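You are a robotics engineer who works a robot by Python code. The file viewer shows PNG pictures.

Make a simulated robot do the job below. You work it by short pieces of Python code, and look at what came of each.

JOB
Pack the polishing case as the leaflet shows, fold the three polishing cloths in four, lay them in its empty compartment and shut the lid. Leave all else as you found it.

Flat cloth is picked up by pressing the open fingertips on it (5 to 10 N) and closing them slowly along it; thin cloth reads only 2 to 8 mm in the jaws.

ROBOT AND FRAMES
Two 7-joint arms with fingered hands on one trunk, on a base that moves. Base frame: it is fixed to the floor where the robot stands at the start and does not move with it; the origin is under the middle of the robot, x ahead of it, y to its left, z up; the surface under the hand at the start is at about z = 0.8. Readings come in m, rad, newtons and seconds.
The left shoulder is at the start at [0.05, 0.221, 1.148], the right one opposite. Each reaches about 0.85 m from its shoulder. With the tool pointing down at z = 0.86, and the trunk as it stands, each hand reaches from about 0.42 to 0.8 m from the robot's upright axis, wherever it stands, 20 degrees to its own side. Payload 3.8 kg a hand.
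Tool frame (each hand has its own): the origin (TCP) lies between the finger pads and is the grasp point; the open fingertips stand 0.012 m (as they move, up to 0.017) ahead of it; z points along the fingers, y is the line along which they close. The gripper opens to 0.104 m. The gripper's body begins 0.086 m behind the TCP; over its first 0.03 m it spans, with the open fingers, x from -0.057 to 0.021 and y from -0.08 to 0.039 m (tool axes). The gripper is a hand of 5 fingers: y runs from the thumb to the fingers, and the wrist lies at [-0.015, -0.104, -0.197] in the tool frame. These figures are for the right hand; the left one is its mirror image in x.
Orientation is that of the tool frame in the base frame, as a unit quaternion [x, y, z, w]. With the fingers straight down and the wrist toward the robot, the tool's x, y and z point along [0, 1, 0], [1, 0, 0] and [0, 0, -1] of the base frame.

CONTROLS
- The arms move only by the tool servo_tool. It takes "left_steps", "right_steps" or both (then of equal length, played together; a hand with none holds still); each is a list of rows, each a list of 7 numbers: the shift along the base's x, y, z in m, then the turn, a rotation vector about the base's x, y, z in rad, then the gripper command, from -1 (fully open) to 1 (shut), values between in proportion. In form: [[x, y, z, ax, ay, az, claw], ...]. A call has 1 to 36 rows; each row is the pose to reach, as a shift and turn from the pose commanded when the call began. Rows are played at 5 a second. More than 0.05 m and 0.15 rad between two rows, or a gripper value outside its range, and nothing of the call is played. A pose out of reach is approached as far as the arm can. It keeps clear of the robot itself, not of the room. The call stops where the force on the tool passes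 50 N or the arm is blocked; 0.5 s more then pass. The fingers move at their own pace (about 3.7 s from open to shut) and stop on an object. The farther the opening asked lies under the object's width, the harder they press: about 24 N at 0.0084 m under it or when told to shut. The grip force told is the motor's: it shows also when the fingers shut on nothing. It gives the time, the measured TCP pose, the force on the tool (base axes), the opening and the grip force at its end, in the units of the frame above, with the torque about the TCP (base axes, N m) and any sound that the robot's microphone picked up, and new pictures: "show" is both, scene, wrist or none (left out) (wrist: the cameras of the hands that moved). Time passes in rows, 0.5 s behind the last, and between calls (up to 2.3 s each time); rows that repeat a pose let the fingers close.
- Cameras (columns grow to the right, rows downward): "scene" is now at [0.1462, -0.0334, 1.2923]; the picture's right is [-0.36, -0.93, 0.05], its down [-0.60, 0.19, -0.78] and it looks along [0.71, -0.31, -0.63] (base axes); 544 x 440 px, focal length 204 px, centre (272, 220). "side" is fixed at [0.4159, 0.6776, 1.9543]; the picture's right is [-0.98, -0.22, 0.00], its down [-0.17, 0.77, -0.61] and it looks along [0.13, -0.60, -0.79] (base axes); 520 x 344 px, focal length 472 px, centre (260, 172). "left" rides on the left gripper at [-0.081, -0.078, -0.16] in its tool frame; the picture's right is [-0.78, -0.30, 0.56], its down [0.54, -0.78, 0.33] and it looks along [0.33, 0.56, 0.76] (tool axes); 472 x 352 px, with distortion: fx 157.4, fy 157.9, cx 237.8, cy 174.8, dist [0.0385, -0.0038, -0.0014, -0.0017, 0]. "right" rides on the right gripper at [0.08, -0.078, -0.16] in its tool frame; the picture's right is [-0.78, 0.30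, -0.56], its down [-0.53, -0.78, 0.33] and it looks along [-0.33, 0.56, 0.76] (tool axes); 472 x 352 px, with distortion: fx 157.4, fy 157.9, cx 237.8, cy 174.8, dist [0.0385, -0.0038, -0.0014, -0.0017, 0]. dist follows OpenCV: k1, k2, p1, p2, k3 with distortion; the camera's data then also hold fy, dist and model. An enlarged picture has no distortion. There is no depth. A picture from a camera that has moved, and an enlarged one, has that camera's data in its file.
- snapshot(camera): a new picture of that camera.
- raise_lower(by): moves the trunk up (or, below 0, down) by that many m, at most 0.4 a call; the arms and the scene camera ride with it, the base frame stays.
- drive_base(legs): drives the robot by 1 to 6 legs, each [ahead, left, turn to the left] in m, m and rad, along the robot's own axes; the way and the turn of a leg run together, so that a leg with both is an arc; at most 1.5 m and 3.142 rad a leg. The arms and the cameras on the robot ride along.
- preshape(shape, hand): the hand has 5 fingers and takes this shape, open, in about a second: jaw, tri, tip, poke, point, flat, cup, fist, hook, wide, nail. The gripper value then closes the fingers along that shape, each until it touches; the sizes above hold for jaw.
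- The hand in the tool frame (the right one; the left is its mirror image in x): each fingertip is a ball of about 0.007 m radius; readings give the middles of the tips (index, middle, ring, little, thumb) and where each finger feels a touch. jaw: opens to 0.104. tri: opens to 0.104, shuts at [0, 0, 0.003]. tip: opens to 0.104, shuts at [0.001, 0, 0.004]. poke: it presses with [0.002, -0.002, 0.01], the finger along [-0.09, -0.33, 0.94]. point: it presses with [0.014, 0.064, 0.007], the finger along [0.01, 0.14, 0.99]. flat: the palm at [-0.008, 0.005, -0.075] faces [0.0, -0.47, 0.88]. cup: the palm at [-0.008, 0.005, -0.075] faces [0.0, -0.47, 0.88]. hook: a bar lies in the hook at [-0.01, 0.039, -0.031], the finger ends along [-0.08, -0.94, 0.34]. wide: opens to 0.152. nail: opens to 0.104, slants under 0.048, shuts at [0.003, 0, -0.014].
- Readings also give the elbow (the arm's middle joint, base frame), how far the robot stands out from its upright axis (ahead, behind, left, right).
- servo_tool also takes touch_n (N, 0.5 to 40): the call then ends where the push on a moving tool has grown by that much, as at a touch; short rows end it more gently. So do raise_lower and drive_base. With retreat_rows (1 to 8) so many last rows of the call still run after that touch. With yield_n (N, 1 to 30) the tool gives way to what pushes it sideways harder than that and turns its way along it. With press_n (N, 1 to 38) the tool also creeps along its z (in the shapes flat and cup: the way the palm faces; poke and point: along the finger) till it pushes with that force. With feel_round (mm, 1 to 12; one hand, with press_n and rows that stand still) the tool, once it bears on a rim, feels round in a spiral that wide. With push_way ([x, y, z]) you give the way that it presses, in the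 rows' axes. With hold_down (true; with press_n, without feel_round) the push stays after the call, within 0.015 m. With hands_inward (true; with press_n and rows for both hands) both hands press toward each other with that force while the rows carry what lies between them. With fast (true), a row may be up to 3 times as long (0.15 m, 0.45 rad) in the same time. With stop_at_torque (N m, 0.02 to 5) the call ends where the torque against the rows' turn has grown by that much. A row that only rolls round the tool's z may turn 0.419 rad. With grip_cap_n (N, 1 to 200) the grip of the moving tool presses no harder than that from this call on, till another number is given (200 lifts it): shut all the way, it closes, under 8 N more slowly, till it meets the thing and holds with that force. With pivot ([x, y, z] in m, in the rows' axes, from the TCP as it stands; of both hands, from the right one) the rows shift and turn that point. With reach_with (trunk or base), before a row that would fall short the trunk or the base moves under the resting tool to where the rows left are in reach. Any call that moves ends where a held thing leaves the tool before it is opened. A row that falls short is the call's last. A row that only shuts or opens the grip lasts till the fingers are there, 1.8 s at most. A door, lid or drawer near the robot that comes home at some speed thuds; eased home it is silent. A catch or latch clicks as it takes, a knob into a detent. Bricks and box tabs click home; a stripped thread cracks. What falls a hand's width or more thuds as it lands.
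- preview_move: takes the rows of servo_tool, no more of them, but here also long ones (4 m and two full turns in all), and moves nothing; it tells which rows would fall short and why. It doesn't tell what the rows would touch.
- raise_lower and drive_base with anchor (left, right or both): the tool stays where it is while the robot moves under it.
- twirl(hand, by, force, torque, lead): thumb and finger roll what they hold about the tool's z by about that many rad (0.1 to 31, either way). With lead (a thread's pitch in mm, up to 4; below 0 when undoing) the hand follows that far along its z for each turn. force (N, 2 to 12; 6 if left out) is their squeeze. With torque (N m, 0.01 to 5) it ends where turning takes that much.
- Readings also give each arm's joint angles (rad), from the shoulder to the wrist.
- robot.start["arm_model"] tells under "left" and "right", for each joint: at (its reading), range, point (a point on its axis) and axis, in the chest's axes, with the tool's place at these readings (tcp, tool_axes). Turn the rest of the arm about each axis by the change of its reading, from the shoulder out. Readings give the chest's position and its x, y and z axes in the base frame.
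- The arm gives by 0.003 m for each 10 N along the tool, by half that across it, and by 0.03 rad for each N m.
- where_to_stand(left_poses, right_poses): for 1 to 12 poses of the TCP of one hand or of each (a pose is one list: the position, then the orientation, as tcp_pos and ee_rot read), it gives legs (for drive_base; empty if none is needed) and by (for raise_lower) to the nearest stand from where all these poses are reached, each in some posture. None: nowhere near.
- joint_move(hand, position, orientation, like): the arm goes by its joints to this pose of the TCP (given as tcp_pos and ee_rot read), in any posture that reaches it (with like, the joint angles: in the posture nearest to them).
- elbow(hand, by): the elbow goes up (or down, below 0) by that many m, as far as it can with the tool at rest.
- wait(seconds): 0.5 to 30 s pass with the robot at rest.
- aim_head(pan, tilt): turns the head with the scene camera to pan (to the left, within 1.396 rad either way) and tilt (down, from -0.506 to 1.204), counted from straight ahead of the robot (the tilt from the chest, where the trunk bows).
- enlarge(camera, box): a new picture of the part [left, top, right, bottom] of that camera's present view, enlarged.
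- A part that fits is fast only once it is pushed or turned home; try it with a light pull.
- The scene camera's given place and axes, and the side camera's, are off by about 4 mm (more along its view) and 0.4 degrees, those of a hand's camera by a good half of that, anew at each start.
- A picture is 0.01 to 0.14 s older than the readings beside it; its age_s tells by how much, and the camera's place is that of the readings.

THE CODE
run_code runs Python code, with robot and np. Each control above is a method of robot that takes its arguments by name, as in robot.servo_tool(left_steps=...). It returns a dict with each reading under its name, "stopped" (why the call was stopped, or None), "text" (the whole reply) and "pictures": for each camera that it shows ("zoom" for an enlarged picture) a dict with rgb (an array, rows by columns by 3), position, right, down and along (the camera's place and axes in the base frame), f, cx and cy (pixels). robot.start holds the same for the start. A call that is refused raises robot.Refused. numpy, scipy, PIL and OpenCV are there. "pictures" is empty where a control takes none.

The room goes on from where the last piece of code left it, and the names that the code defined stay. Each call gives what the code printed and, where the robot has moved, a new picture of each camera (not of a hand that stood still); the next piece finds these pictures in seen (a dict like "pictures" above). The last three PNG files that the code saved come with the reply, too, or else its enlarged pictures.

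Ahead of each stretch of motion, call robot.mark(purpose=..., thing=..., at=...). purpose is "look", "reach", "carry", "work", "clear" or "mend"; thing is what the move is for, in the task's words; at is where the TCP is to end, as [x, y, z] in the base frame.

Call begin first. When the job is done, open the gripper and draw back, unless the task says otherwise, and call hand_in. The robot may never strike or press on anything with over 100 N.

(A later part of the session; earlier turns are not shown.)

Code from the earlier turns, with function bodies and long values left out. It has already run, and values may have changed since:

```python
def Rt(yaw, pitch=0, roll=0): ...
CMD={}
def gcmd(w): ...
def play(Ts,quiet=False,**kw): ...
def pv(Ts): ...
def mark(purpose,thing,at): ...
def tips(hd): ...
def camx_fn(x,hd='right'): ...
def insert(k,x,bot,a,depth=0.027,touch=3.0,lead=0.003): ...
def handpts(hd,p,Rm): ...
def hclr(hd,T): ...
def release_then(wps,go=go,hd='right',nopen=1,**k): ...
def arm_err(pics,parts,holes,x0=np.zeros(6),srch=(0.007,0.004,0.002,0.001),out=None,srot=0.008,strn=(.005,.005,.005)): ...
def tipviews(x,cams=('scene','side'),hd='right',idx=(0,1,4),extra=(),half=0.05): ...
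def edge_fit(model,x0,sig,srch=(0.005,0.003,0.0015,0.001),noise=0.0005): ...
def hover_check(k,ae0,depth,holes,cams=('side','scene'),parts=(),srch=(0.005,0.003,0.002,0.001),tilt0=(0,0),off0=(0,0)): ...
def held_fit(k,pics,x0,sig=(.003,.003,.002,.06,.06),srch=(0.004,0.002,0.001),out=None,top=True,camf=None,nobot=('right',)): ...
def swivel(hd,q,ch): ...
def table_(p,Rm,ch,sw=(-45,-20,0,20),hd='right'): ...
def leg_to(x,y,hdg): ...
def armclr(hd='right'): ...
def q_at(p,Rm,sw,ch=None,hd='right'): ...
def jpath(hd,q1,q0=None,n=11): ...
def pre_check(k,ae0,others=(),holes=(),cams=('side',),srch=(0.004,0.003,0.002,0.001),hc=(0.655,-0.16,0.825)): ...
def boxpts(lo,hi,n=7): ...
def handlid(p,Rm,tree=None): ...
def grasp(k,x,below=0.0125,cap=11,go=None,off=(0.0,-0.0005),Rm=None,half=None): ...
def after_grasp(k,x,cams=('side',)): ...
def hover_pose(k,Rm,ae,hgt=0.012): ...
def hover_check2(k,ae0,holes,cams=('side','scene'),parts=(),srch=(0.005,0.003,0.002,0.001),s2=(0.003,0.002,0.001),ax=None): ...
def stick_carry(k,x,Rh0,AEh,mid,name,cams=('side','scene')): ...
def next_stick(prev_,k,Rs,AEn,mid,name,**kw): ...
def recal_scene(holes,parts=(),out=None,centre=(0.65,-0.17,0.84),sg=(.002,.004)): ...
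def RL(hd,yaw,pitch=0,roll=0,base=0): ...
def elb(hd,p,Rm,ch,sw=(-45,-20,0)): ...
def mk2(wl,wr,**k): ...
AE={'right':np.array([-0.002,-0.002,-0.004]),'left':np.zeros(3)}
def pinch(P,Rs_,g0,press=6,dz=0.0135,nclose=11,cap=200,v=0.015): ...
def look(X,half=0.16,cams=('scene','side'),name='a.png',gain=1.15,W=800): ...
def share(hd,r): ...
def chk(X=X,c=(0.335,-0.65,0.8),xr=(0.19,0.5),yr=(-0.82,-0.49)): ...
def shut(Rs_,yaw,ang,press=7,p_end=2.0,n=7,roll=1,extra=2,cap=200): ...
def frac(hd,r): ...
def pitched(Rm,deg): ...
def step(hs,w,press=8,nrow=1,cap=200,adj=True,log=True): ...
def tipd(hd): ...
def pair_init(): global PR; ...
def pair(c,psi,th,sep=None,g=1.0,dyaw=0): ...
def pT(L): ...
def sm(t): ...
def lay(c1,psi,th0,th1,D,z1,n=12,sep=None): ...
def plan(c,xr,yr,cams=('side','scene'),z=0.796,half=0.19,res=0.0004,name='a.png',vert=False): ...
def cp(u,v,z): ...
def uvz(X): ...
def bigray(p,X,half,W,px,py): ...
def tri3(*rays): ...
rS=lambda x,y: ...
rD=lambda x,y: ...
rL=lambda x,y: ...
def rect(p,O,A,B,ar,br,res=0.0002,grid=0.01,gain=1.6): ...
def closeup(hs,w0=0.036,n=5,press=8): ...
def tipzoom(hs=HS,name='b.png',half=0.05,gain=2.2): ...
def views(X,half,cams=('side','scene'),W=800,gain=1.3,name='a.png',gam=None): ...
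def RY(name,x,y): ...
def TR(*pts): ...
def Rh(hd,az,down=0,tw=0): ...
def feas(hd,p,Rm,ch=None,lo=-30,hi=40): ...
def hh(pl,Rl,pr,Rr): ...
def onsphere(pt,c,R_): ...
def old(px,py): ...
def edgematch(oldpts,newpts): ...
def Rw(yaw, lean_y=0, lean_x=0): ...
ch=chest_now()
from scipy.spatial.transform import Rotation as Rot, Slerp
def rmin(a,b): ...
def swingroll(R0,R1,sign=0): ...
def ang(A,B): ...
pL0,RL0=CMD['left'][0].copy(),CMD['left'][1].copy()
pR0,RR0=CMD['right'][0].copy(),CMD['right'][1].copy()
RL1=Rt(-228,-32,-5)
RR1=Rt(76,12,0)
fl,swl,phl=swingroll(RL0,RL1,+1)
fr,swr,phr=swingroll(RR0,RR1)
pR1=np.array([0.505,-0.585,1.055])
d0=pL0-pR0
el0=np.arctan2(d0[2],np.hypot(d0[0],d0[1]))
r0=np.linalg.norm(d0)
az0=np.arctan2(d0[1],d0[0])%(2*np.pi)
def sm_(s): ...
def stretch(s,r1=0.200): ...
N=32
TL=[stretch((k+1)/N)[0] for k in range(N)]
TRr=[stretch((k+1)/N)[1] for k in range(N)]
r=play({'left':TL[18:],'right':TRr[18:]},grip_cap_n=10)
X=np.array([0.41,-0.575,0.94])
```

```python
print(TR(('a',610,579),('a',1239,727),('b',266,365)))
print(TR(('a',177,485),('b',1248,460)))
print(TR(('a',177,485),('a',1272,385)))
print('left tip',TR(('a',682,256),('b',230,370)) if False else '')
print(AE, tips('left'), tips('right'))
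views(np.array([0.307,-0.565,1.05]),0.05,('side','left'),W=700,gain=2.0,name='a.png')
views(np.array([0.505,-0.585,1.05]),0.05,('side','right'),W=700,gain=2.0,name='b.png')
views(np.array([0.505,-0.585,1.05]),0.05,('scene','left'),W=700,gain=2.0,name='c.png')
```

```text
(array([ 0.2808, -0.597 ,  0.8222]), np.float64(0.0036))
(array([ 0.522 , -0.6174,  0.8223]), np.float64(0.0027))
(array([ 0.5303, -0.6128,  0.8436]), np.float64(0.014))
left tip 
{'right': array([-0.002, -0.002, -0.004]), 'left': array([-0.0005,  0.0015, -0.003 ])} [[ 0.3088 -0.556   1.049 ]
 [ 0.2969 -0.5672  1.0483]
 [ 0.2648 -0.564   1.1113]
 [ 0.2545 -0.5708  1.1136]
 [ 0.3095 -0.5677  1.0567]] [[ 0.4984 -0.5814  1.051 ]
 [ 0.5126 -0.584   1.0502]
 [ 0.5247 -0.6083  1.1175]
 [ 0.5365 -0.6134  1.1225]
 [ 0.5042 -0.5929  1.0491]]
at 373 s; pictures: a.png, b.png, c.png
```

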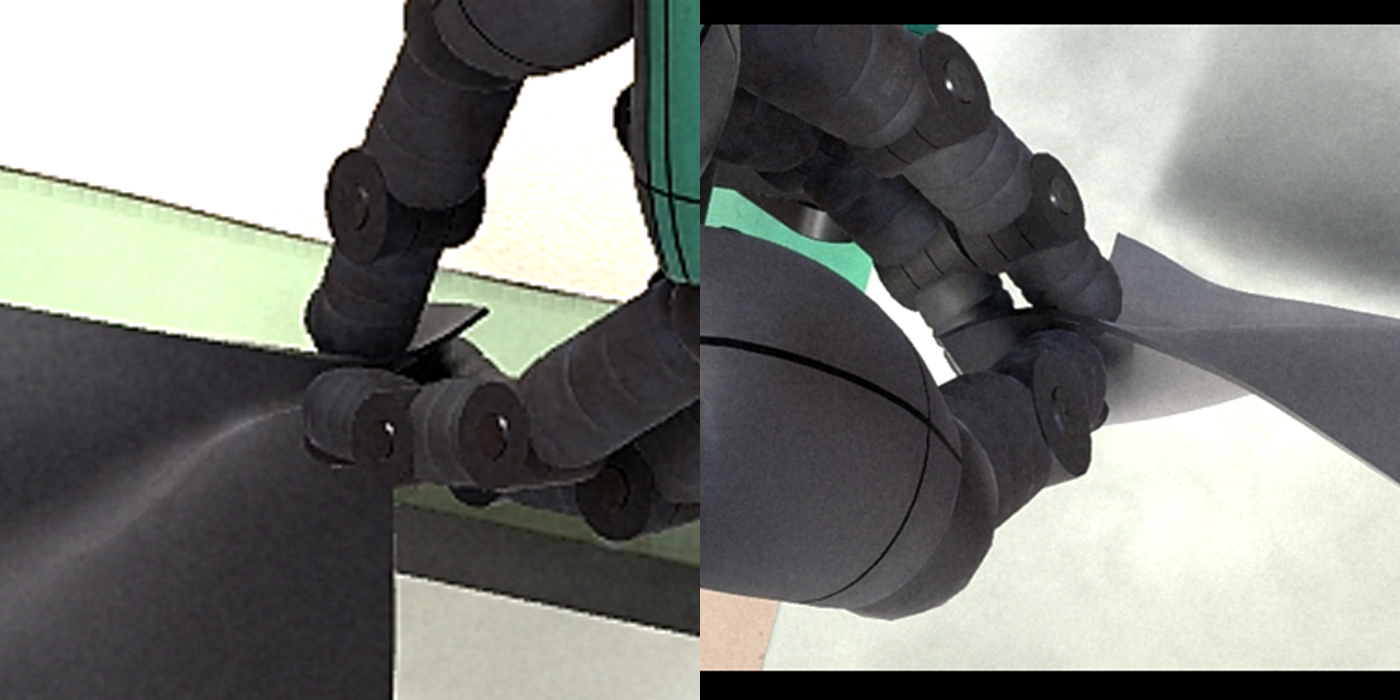

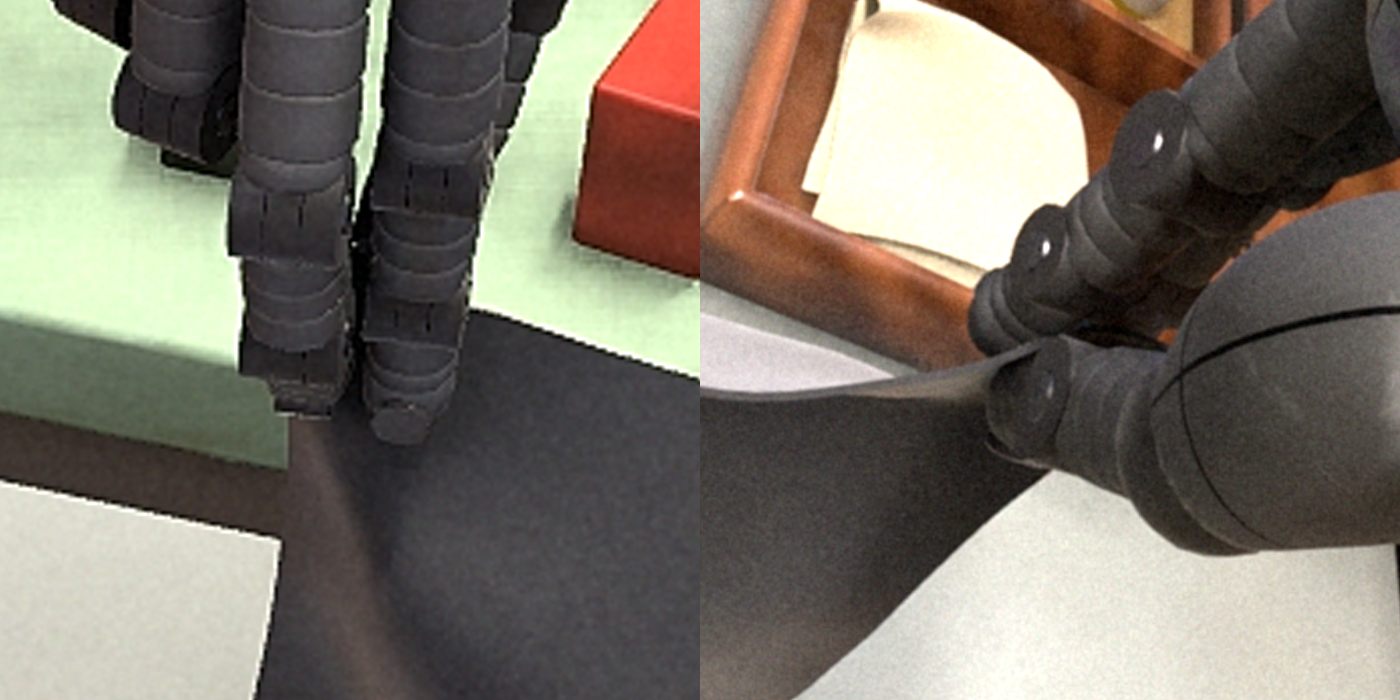

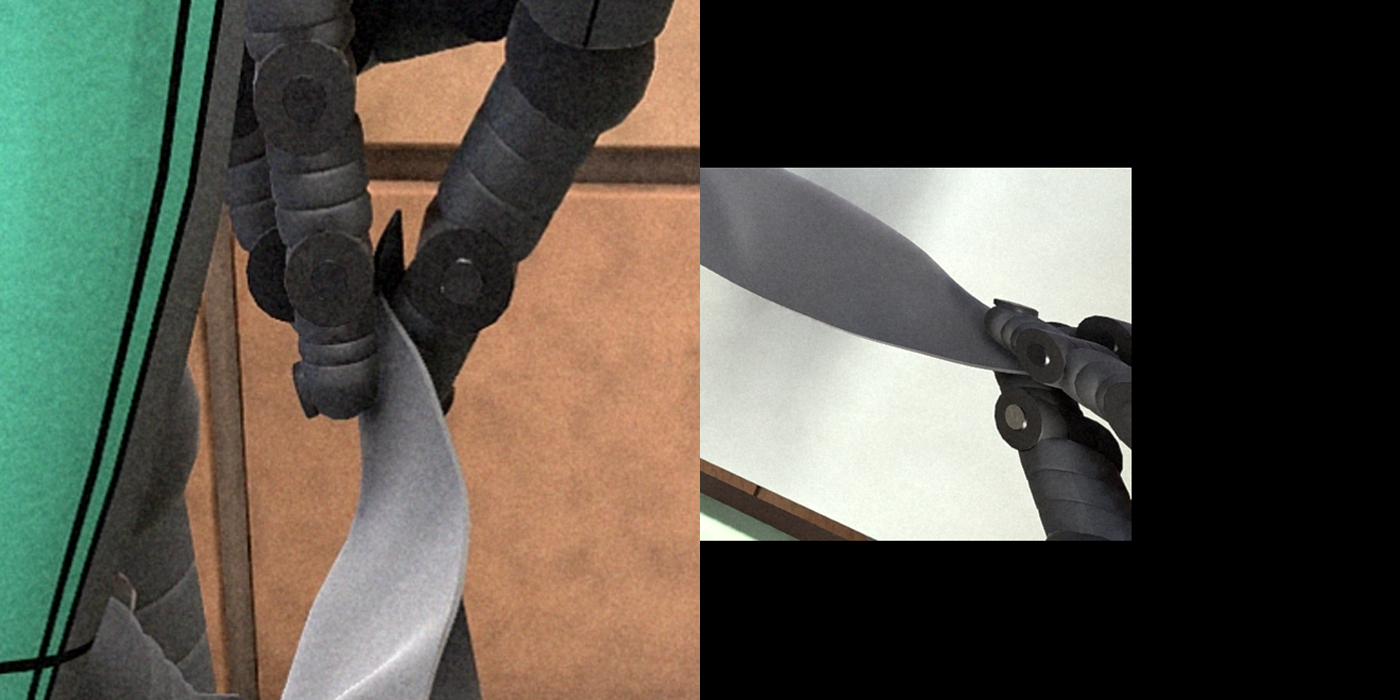

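```python
from scipy.interpolate import PchipInterpolator as PC
def two(keys,n,ease=0.5):
    # keys: list of (pl,Rl,gl,pr,Rr,gr); first = present; smooth, by path length
    P=np.array([np.r_[k[0],k[3]] for k in keys])
    d=np.maximum(np.linalg.norm(np.diff(P[:,:3],axis=0),axis=1),np.linalg.norm(np.diff(P[:,3:],axis=0),axis=1))
    da=np.array([max(ang(keys[i][1],keys[i+1][1]),ang(keys[i][4],keys[i+1][4])) for i in range(len(keys)-1)])
    d=np.maximum(np.maximum(d,np.radians(da)*0.1),1e-4)
    s=np.r_[0,np.cumsum(d)]; s/=s[-1]
    sp=PC(s,P); sl=Slerp(s,Rot.from_matrix([k[1] for k in keys])); sr=Slerp(s,Rot.from_matrix([k[4] for k in keys]))
    u=np.arange(1,n+1)/n; u=np.clip(ease*sm_(u)+(1-ease)*u,0,1)
    gl=np.interp(u,s,[k[2] for k in keys]); gr=np.interp(u,s,[k[5] for k in keys])
    Q=sp(u)
    return {'left':[(Q[i,:3],sl(u[i]).as_matrix(),float(gl[i])) for i in range(n)],'right':[(Q[i,3:],sr(u[i]).as_matrix(),float(gr[i])) for i in range(n)]}
def now2(): return (CMD['left'][0].copy(),CMD['left'][1].copy(),float(CMD['left'][2]),CMD['right'][0].copy(),CMD['right'][1].copy(),float(CMD['right'][2]))
U3=np.array([0.994,-0.111,0]); V3=np.array([0.111,0.994,0]); Z3=np.array([0,0,1.])
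c0=(CMD['left'][0]+CMD['right'][0])/2; c0[2]=0
def kk(dv,z,sep,Rl,Rr,du=0.0,gl=1.0,gr=1.0):
    c=c0+V3*dv+U3*du+Z3*z
    return (c-U3*sep/2,Rl,gl,c+U3*sep/2,Rr,gr)
Ra=Rt(-230,-28,-8)
keys=[now2(),kk(0.0,1.036,0.208,RL1,RR1,0.004),kk(-0.022,1.026,0.211,RL1,RR1,0.008),kk(-0.052,1.021,0.212,RL1,RR1,0.012),kk(-0.078,1.014,0.212,Ra,RR1,0.016),kk(-0.103,1.001,0.212,Ra,RR1,0.02),kk(-0.146,0.962,0.212,Ra,Rt(76,10,0),0.022),kk(-0.168,0.93,0.212,Ra,Rt(76,5,0),0.022)]
keys=[now2()]+[kk(*a) for a in [(0.0,1.036,0.208,RL1,RR1,0.012),(-0.022,1.026,0.211,RL1,RR1,0.016),(-0.052,1.021,0.212,RL1,RR1,0.016),(-0.078,1.014,0.212,Ra,RR1,0.016),(-0.103,1.001,0.212,Ra,RR1,0.016),(-0.146,0.962,0.212,Ra,Rt(76,10,0),0.016),(-0.168,0.93,0.212,Ra,Rt(76,5,0),0.016)]]
Ts=two(keys,24)
print(pv(Ts), Ts['left'][-1][0], Ts['right'][-1][0])
for yaw in [-6,-30]:
    print(feas('left',np.array([0.40,-0.68,0.812]),Rt(yaw,0,0),ch,-40,60))
print(feas('right',np.array([0.515,-0.63,0.822]),Rt(76,-22,0),ch,-25,50), feas('left',np.array([0.305,-0.61,0.822]),Rt(-230,-32,-8),ch,-40,60))
```

```text
every row is in reach [ 0.2974 -0.7315  0.93  ] [ 0.5082 -0.7551  0.93  ]
m0.64 at sw 10 (-99..84) q[1.9, 0.3, -1.8, 1.9, 0.9, -1.4, 1.7]
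m0.59 at sw -24 (-103..71) q[1.3, 0.4, -1.2, 1.9, 0.7, -1.4, 0.9]
m0.49 at sw 2 (-94..59) q[1.8, 0.1, -1.6, 0.9, 1.7, -1.3, -0.7] m0.44 at sw 9 (-23..84) q[2.0, 0.4, -1.7, 2.1, 1.6, -1.6, -2.2]
at 373 s; pictures: scene, side
```

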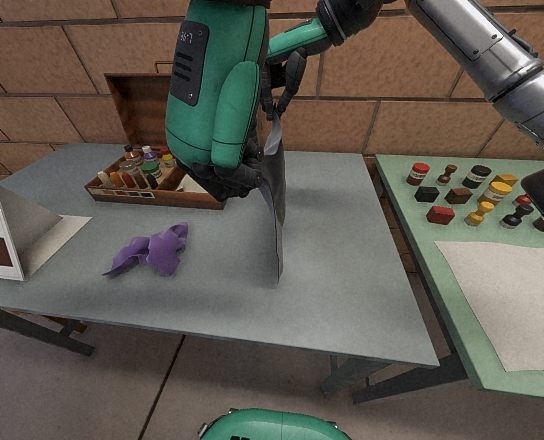

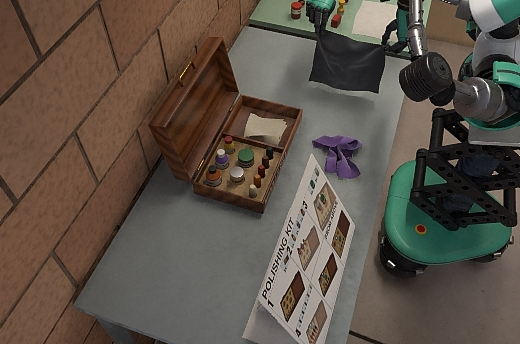

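```python
mark('work','grey polishing cloth: lay its lower half flat',Ts['left'][-1][0])
r=play(Ts,grip_cap_n=10)
X=np.array([0.41,-0.68,0.84])
views(X,0.17,('side','scene'),W=800,gain=1.5,name='a.png')
views(X,0.17,('left','right'),W=800,gain=1.5,name='b.png')
```

```text
t 378.6 stopped: None
  left [ 0.2982 -0.7319  0.9301] ypr [129.8  28.1  -7.9] F [0.7, -0.5, -0.3] w 0.0065 gf 10.2 q [2.24, -0.01, -1.68, 1.58, 2.02, -1.65, -2.32] elb [0.259, -0.431, 1.1749]
  right [ 0.5081 -0.7558  0.9294] ypr [75.6 -5.1 -0.1] F [-0.5, 0.6, 0.1] w 0.0 gf 10.5 q [1.59, 0.6, -1.0, 1.22, 1.78, -1.42, -0.84] elb [0.1959, -0.98, 1.017]
  | left joints allow a turn about the tool's z of: [1.047, -2.094]
  | right joints allow a turn about the tool's z of: [3.142, -0.698]
at 379 s; pictures: scene, right, left, side, a.png, b.png
```

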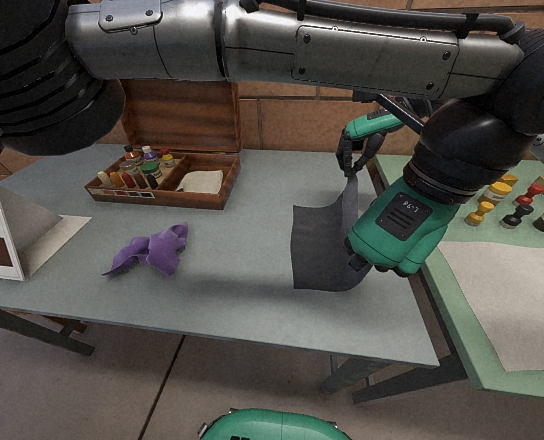

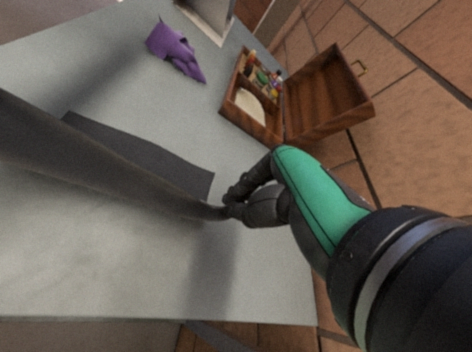

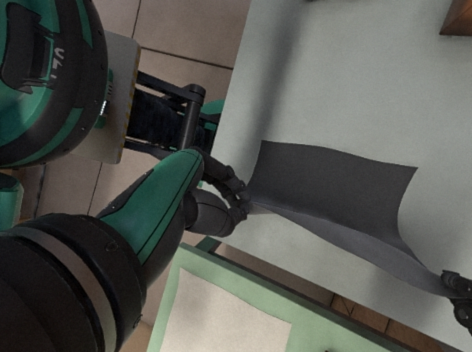

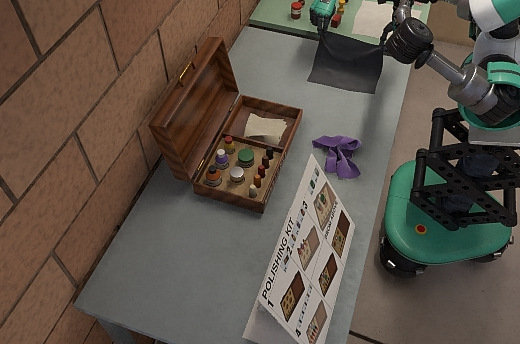

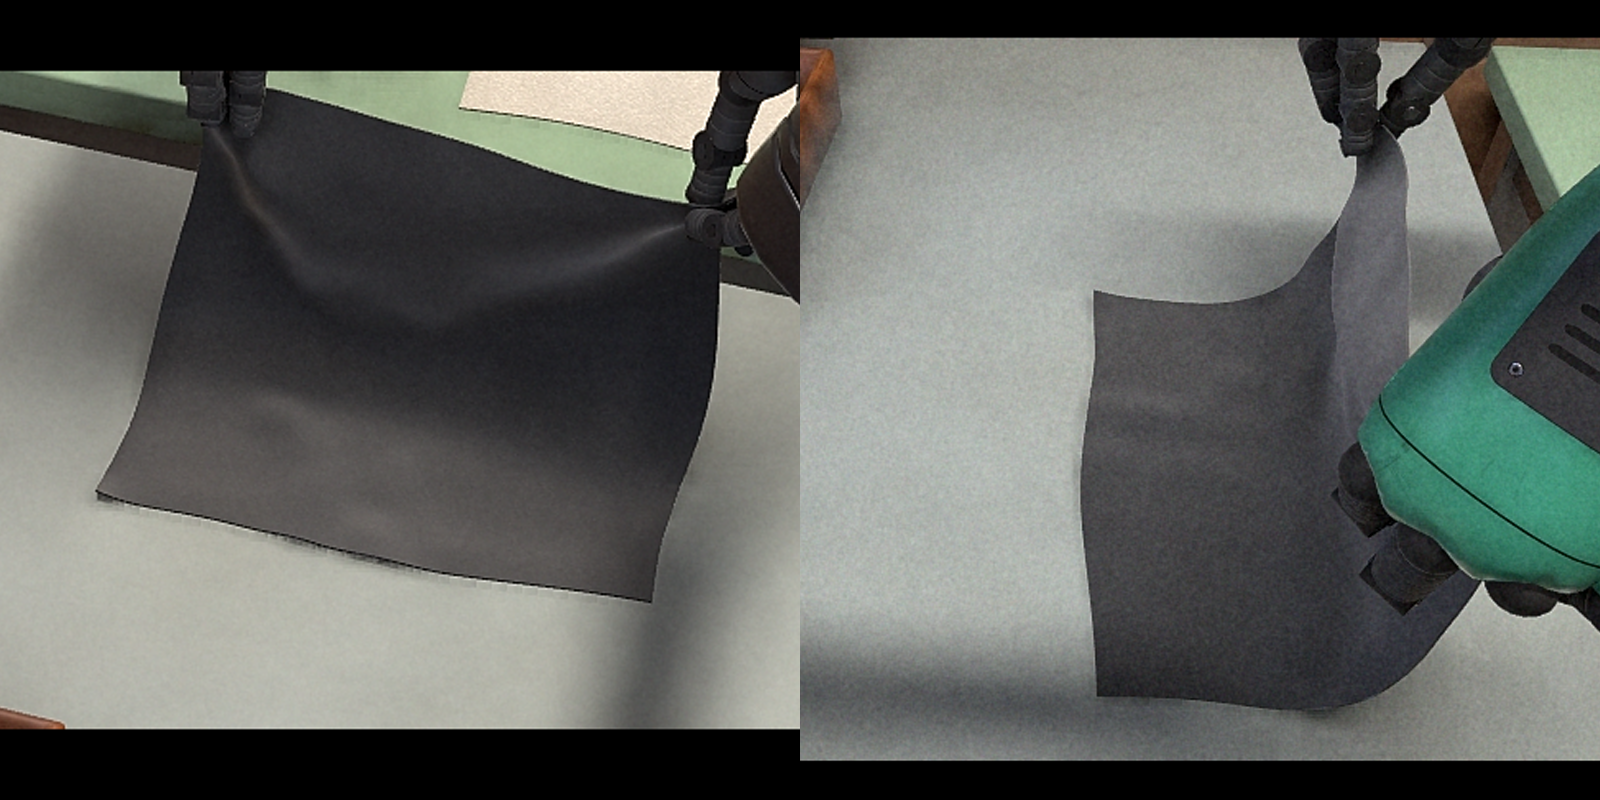

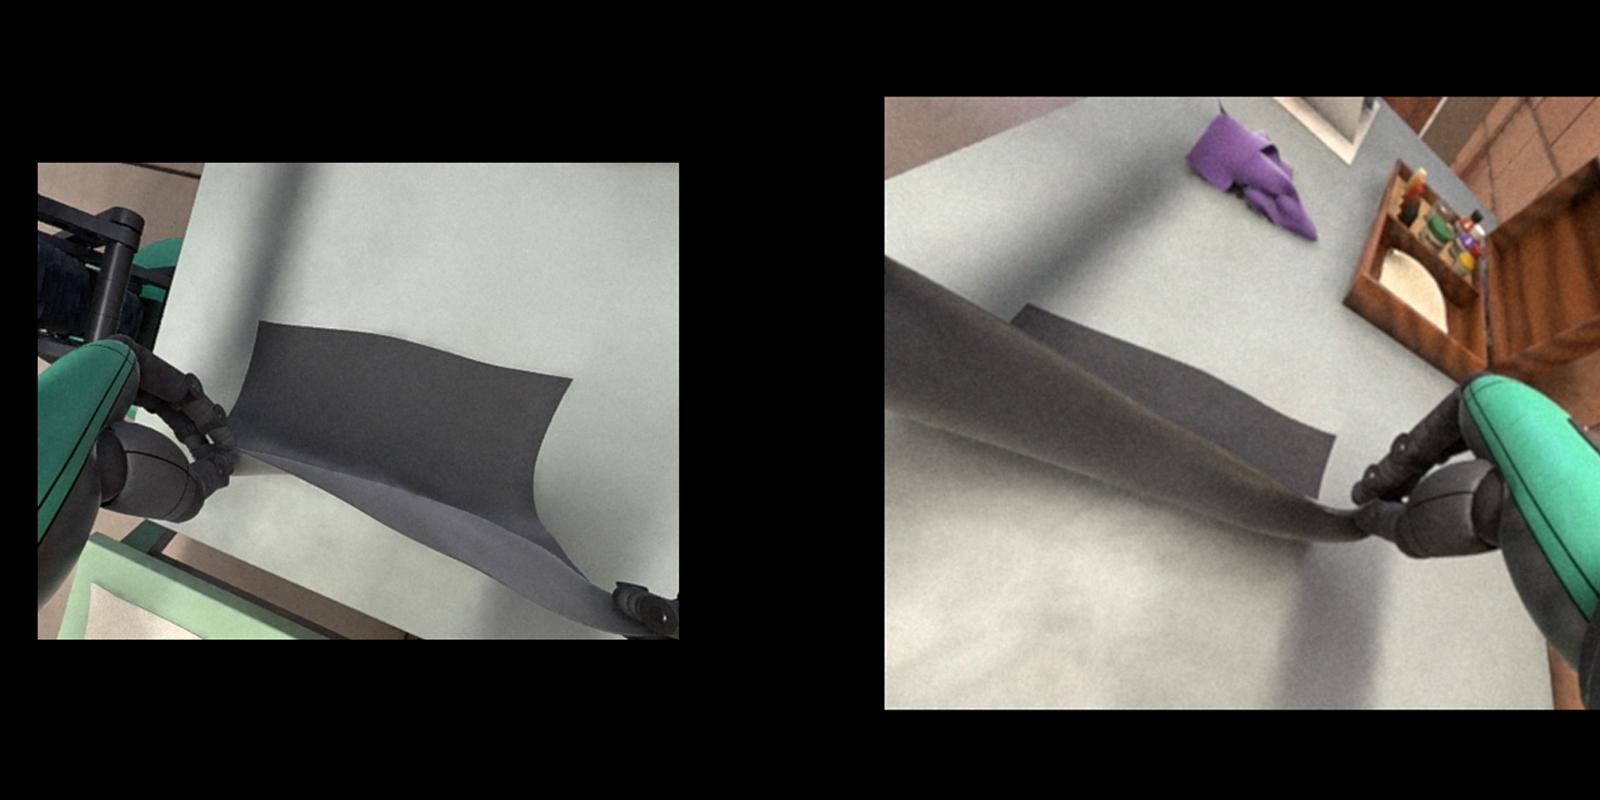

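```python
Bn=TR(('a',651,601),('a',1097,696),('b',259,321),('b',1028,303)); Bf=TR(('a',96,490),('a',1094,291),('b',573,379),('b',1335,436))
print(Bn,Bf)
print(TR(('a',651,601),('a',1097,696)),TR(('b',259,321),('b',1028,303)))
print(TR(('a',96,490),('a',1094,291)),TR(('b',573,379),('b',1335,436)))
print(tips('left'),tips('right'))
views(np.array([0.298,-0.732,0.925]),0.04,('scene','left'),W=700,gain=2.0,name='a.png')
views(np.array([0.508,-0.756,0.925]),0.04,('scene','right'),W=700,gain=2.0,name='b.png')
```

```text
(array([ 0.2873, -0.6269,  0.7939]), np.float64(0.0016)) (array([ 0.5359, -0.6401,  0.7976]), np.float64(0.0006))
(array([ 0.2868, -0.6273,  0.7932]), np.float64(0.0005)) (array([ 0.2893, -0.629 ,  0.7995]), np.float64(0.0))
(array([ 0.5354, -0.6399,  0.7977]), np.float64(0.0001)) (array([ 0.5359, -0.6405,  0.7984]), np.float64(0.0002))
[[ 0.3003 -0.7223  0.9248]
 [ 0.2882 -0.7333  0.9233]
 [ 0.2567 -0.735   0.9866]
 [ 0.2463 -0.7418  0.9884]
 [ 0.3009 -0.7347  0.9314]] [[ 0.5011 -0.7526  0.9254]
 [ 0.5152 -0.7553  0.9245]
 [ 0.5292 -0.7715  0.9938]
 [ 0.5411 -0.7761  0.9991]
 [ 0.5069 -0.7642  0.9246]]
at 379 s; pictures: a.png, b.png
```

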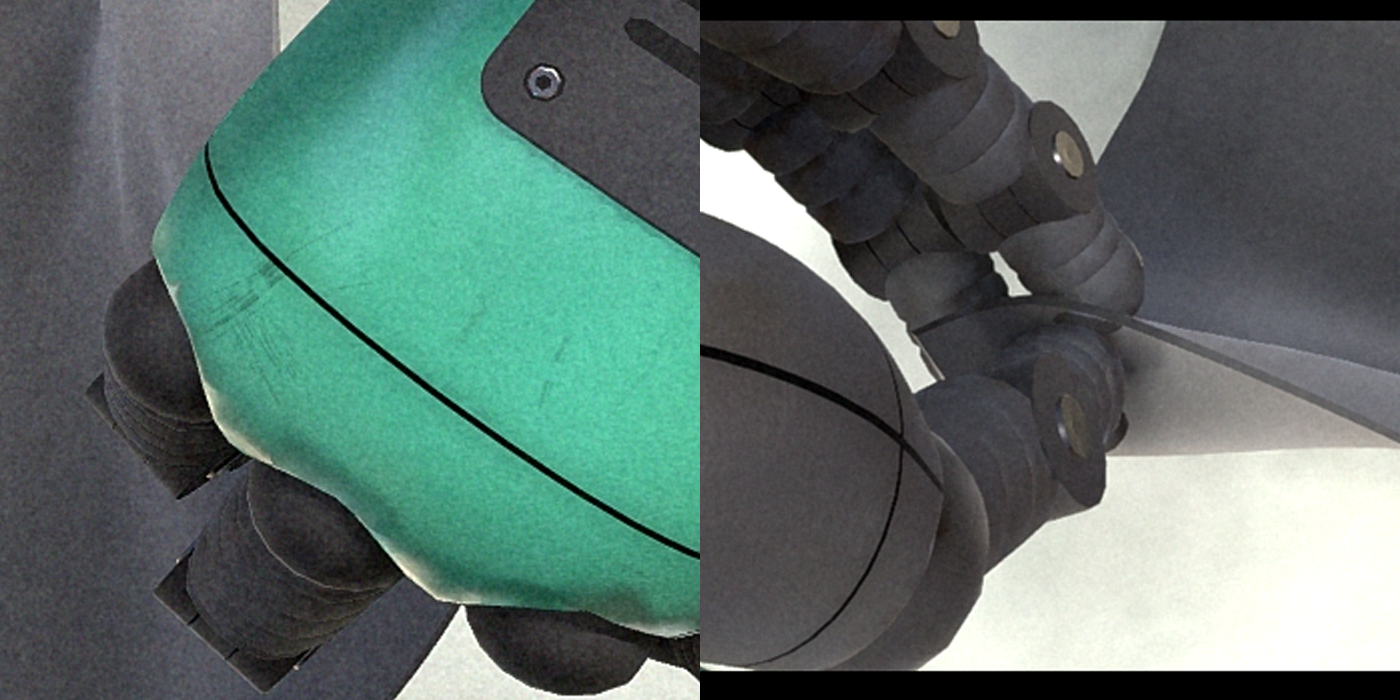

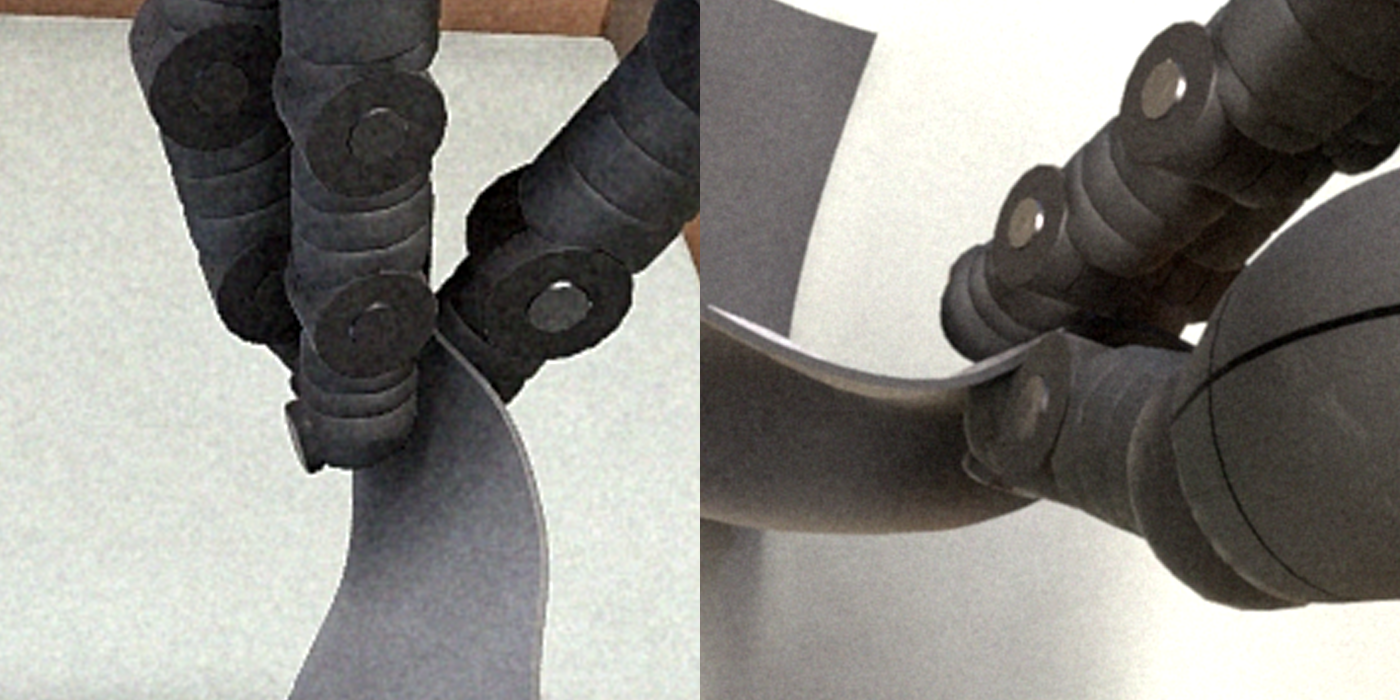

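```python
k0=now2()
pl1=np.array([0.305,-0.646,0.825]); pr1=np.array([0.521,-0.662,0.823])
RLe=Rt(-236,-35,-8); RRe=Rt(80,-24,0)
def slerp(A,B,f): return A@Rot.from_rotvec(Rot.from_matrix(A.T@B).as_rotvec()*f).as_matrix()
keys=[k0]
for f,z,fo in [(0.40,0.913,0.35),(0.70,0.886,0.65),(0.90,0.855,0.87),(1.0,0.824,1.0)]:
    pl=k0[0]+(pl1-k0[0])*f; pr=k0[3]+(pr1-k0[3])*f; pl[2]=z+0.001*f; pr[2]=z-0.001*f
    keys.append((pl,slerp(k0[1],RLe,fo),1.0,pr,slerp(k0[4],RRe,fo),1.0))
Ts=two(keys,14)
res=pv(Ts); print(res)
if 'every row' in res:
    mark('work','grey polishing cloth: fold it in half',pl1)
    r=play(Ts,grip_cap_n=10)
X=np.array([0.41,-0.69,0.81])
views(X,0.16,('side','scene'),W=800,gain=1.5,name='a.png')
views(X,0.16,('left','right'),W=800,gain=1.5,name='b.png')
```

```text
every row is in reach
t 382.1 stopped: None
  left [ 0.3063 -0.6467  0.8249] ypr [124.1  34.9  -7.4] F [0.9, -0.4, 0.0] w 0.0065 gf 10.1 q [2.14, 0.32, -1.89, 2.02, 1.71, -1.35, -2.31] elb [0.2742, -0.3341, 1.141]
  right [ 0.5211 -0.6622  0.8225] ypr [79.8 24.1 -0.1] F [-0.4, 0.5, 0.1] w 0.0 gf 10.0 q [1.68, 0.1, -1.31, 0.82, 1.46, -1.49, -0.79] elb [0.2471, -0.8411, 1.027]
  | left joints allow a turn about the tool's z of: [2.443, -2.094]
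  | right joints allow a turn about the tool's z of: [2.269, -0.175]
at 382 s; pictures: scene, right, left, side, a.png, b.png
```

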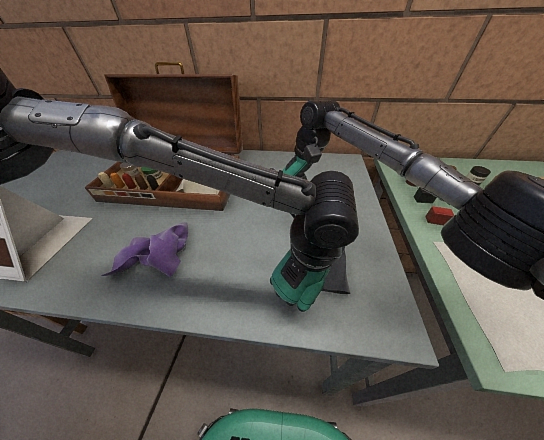

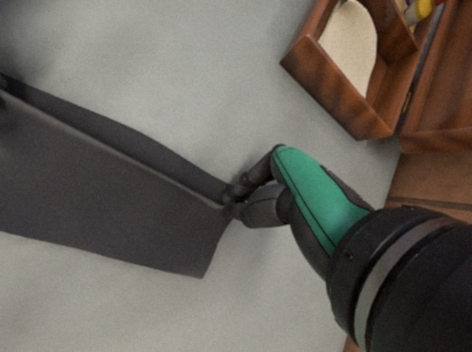

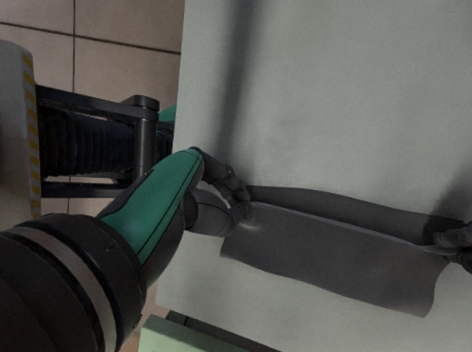

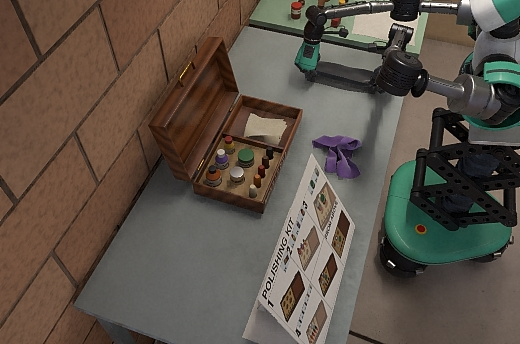

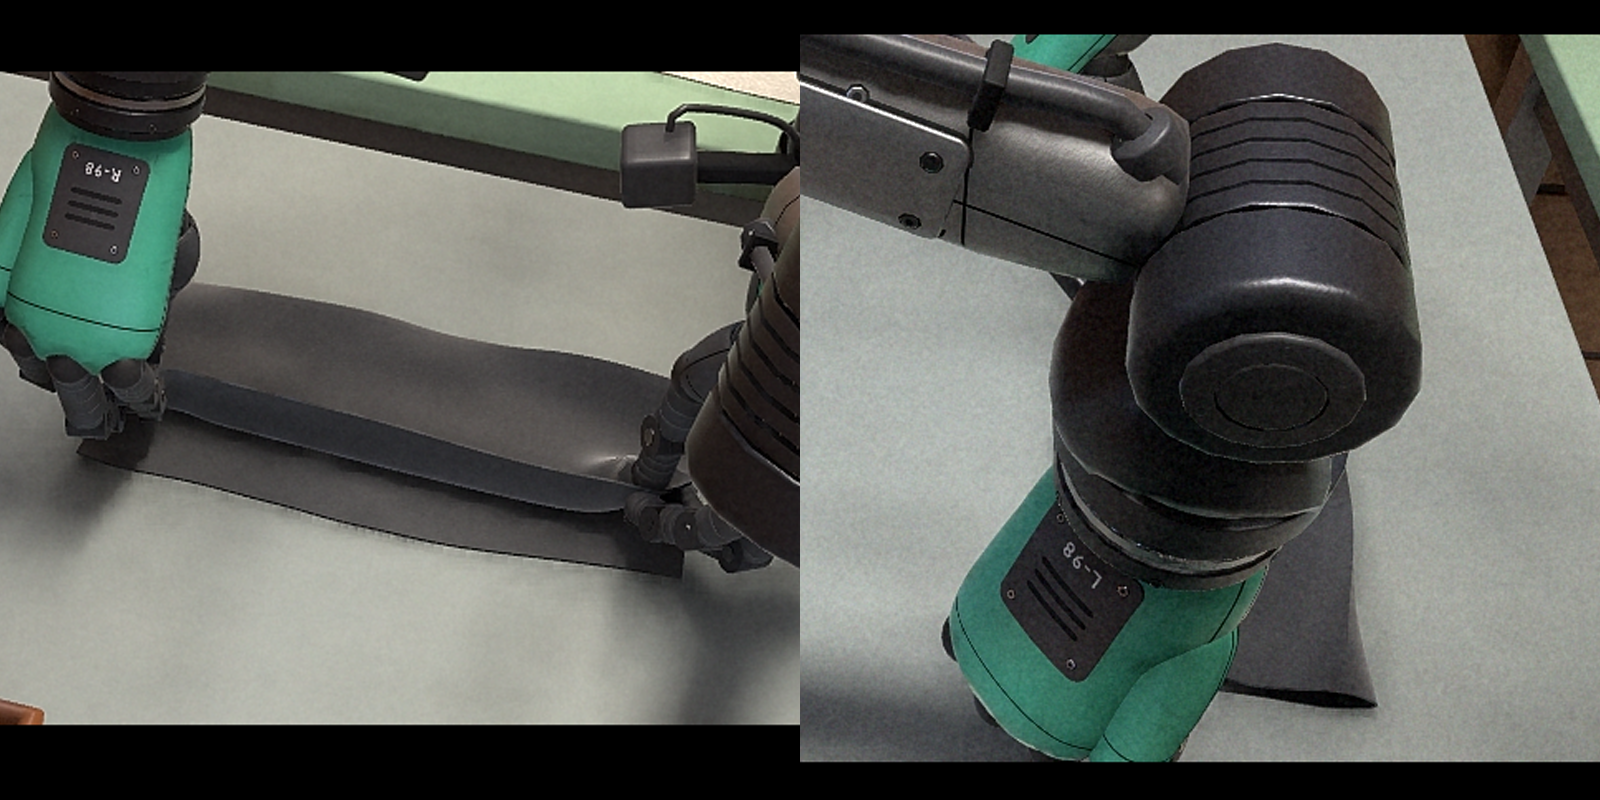

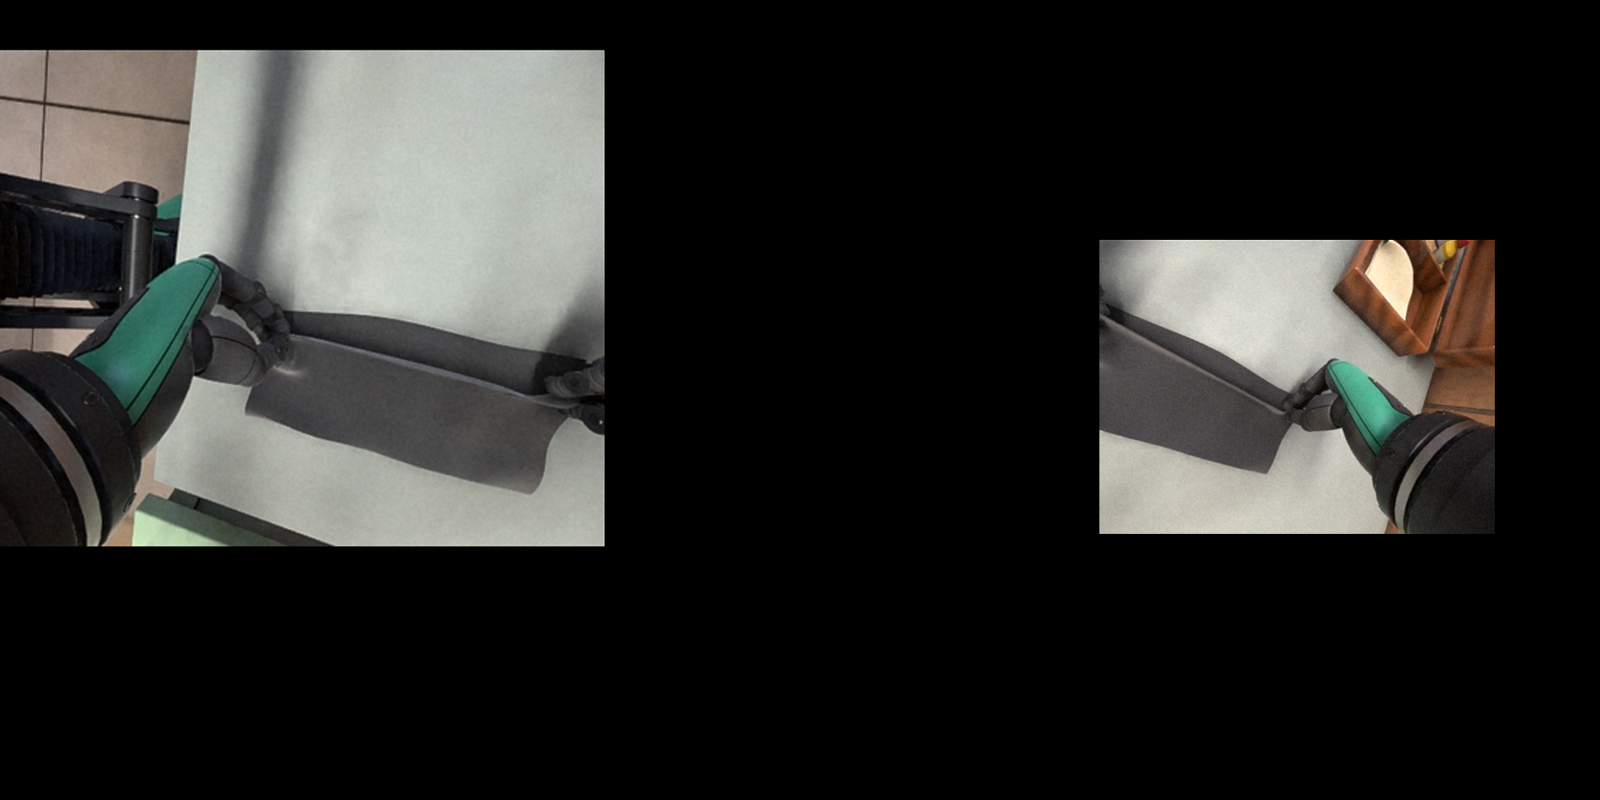

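```python
print(TR(('a',1377,706),('b',246,411)))
print(TR(('b',532,493),('b',1270,473)))
print(TR(('a',76,452),('a',76,452)) if False else '', RY if False else '')
for p in [('a',76,452),('a',682,577)]:
    o,d=RY(*p); t=(0.796-o[2])/d[2]; print(o+t*d)
print(gcmd(0.02),gcmd(0.036))
```

```text
(array([ 0.2758, -0.7362,  0.7967]), np.float64(0.0009))
(array([ 0.5424, -0.7771,  0.7757]), np.float64(0.0006))
 
[ 0.5366 -0.6444  0.796 ]
[ 0.2868 -0.6247  0.796 ]
0.6153846153846154 0.3076923076923077
at 382 s; pictures: none, as the robot has not moved
```

```python
plan(np.array([0.41,-0.69,0.80]),(0.25,0.57),(-0.80,-0.60),cams=('left','right'),z=0.802,half=0.17,res=0.0004,name='a.png')
views(np.array([0.29,-0.69,0.805]),0.08,('scene','left'),W=800,gain=2.0,name='b.png')
views(np.array([0.53,-0.71,0.805]),0.08,('right','left'),W=800,gain=2.0,name='c.png')
```

```text
at 382 s; pictures: a.png, b.png, c.png
```

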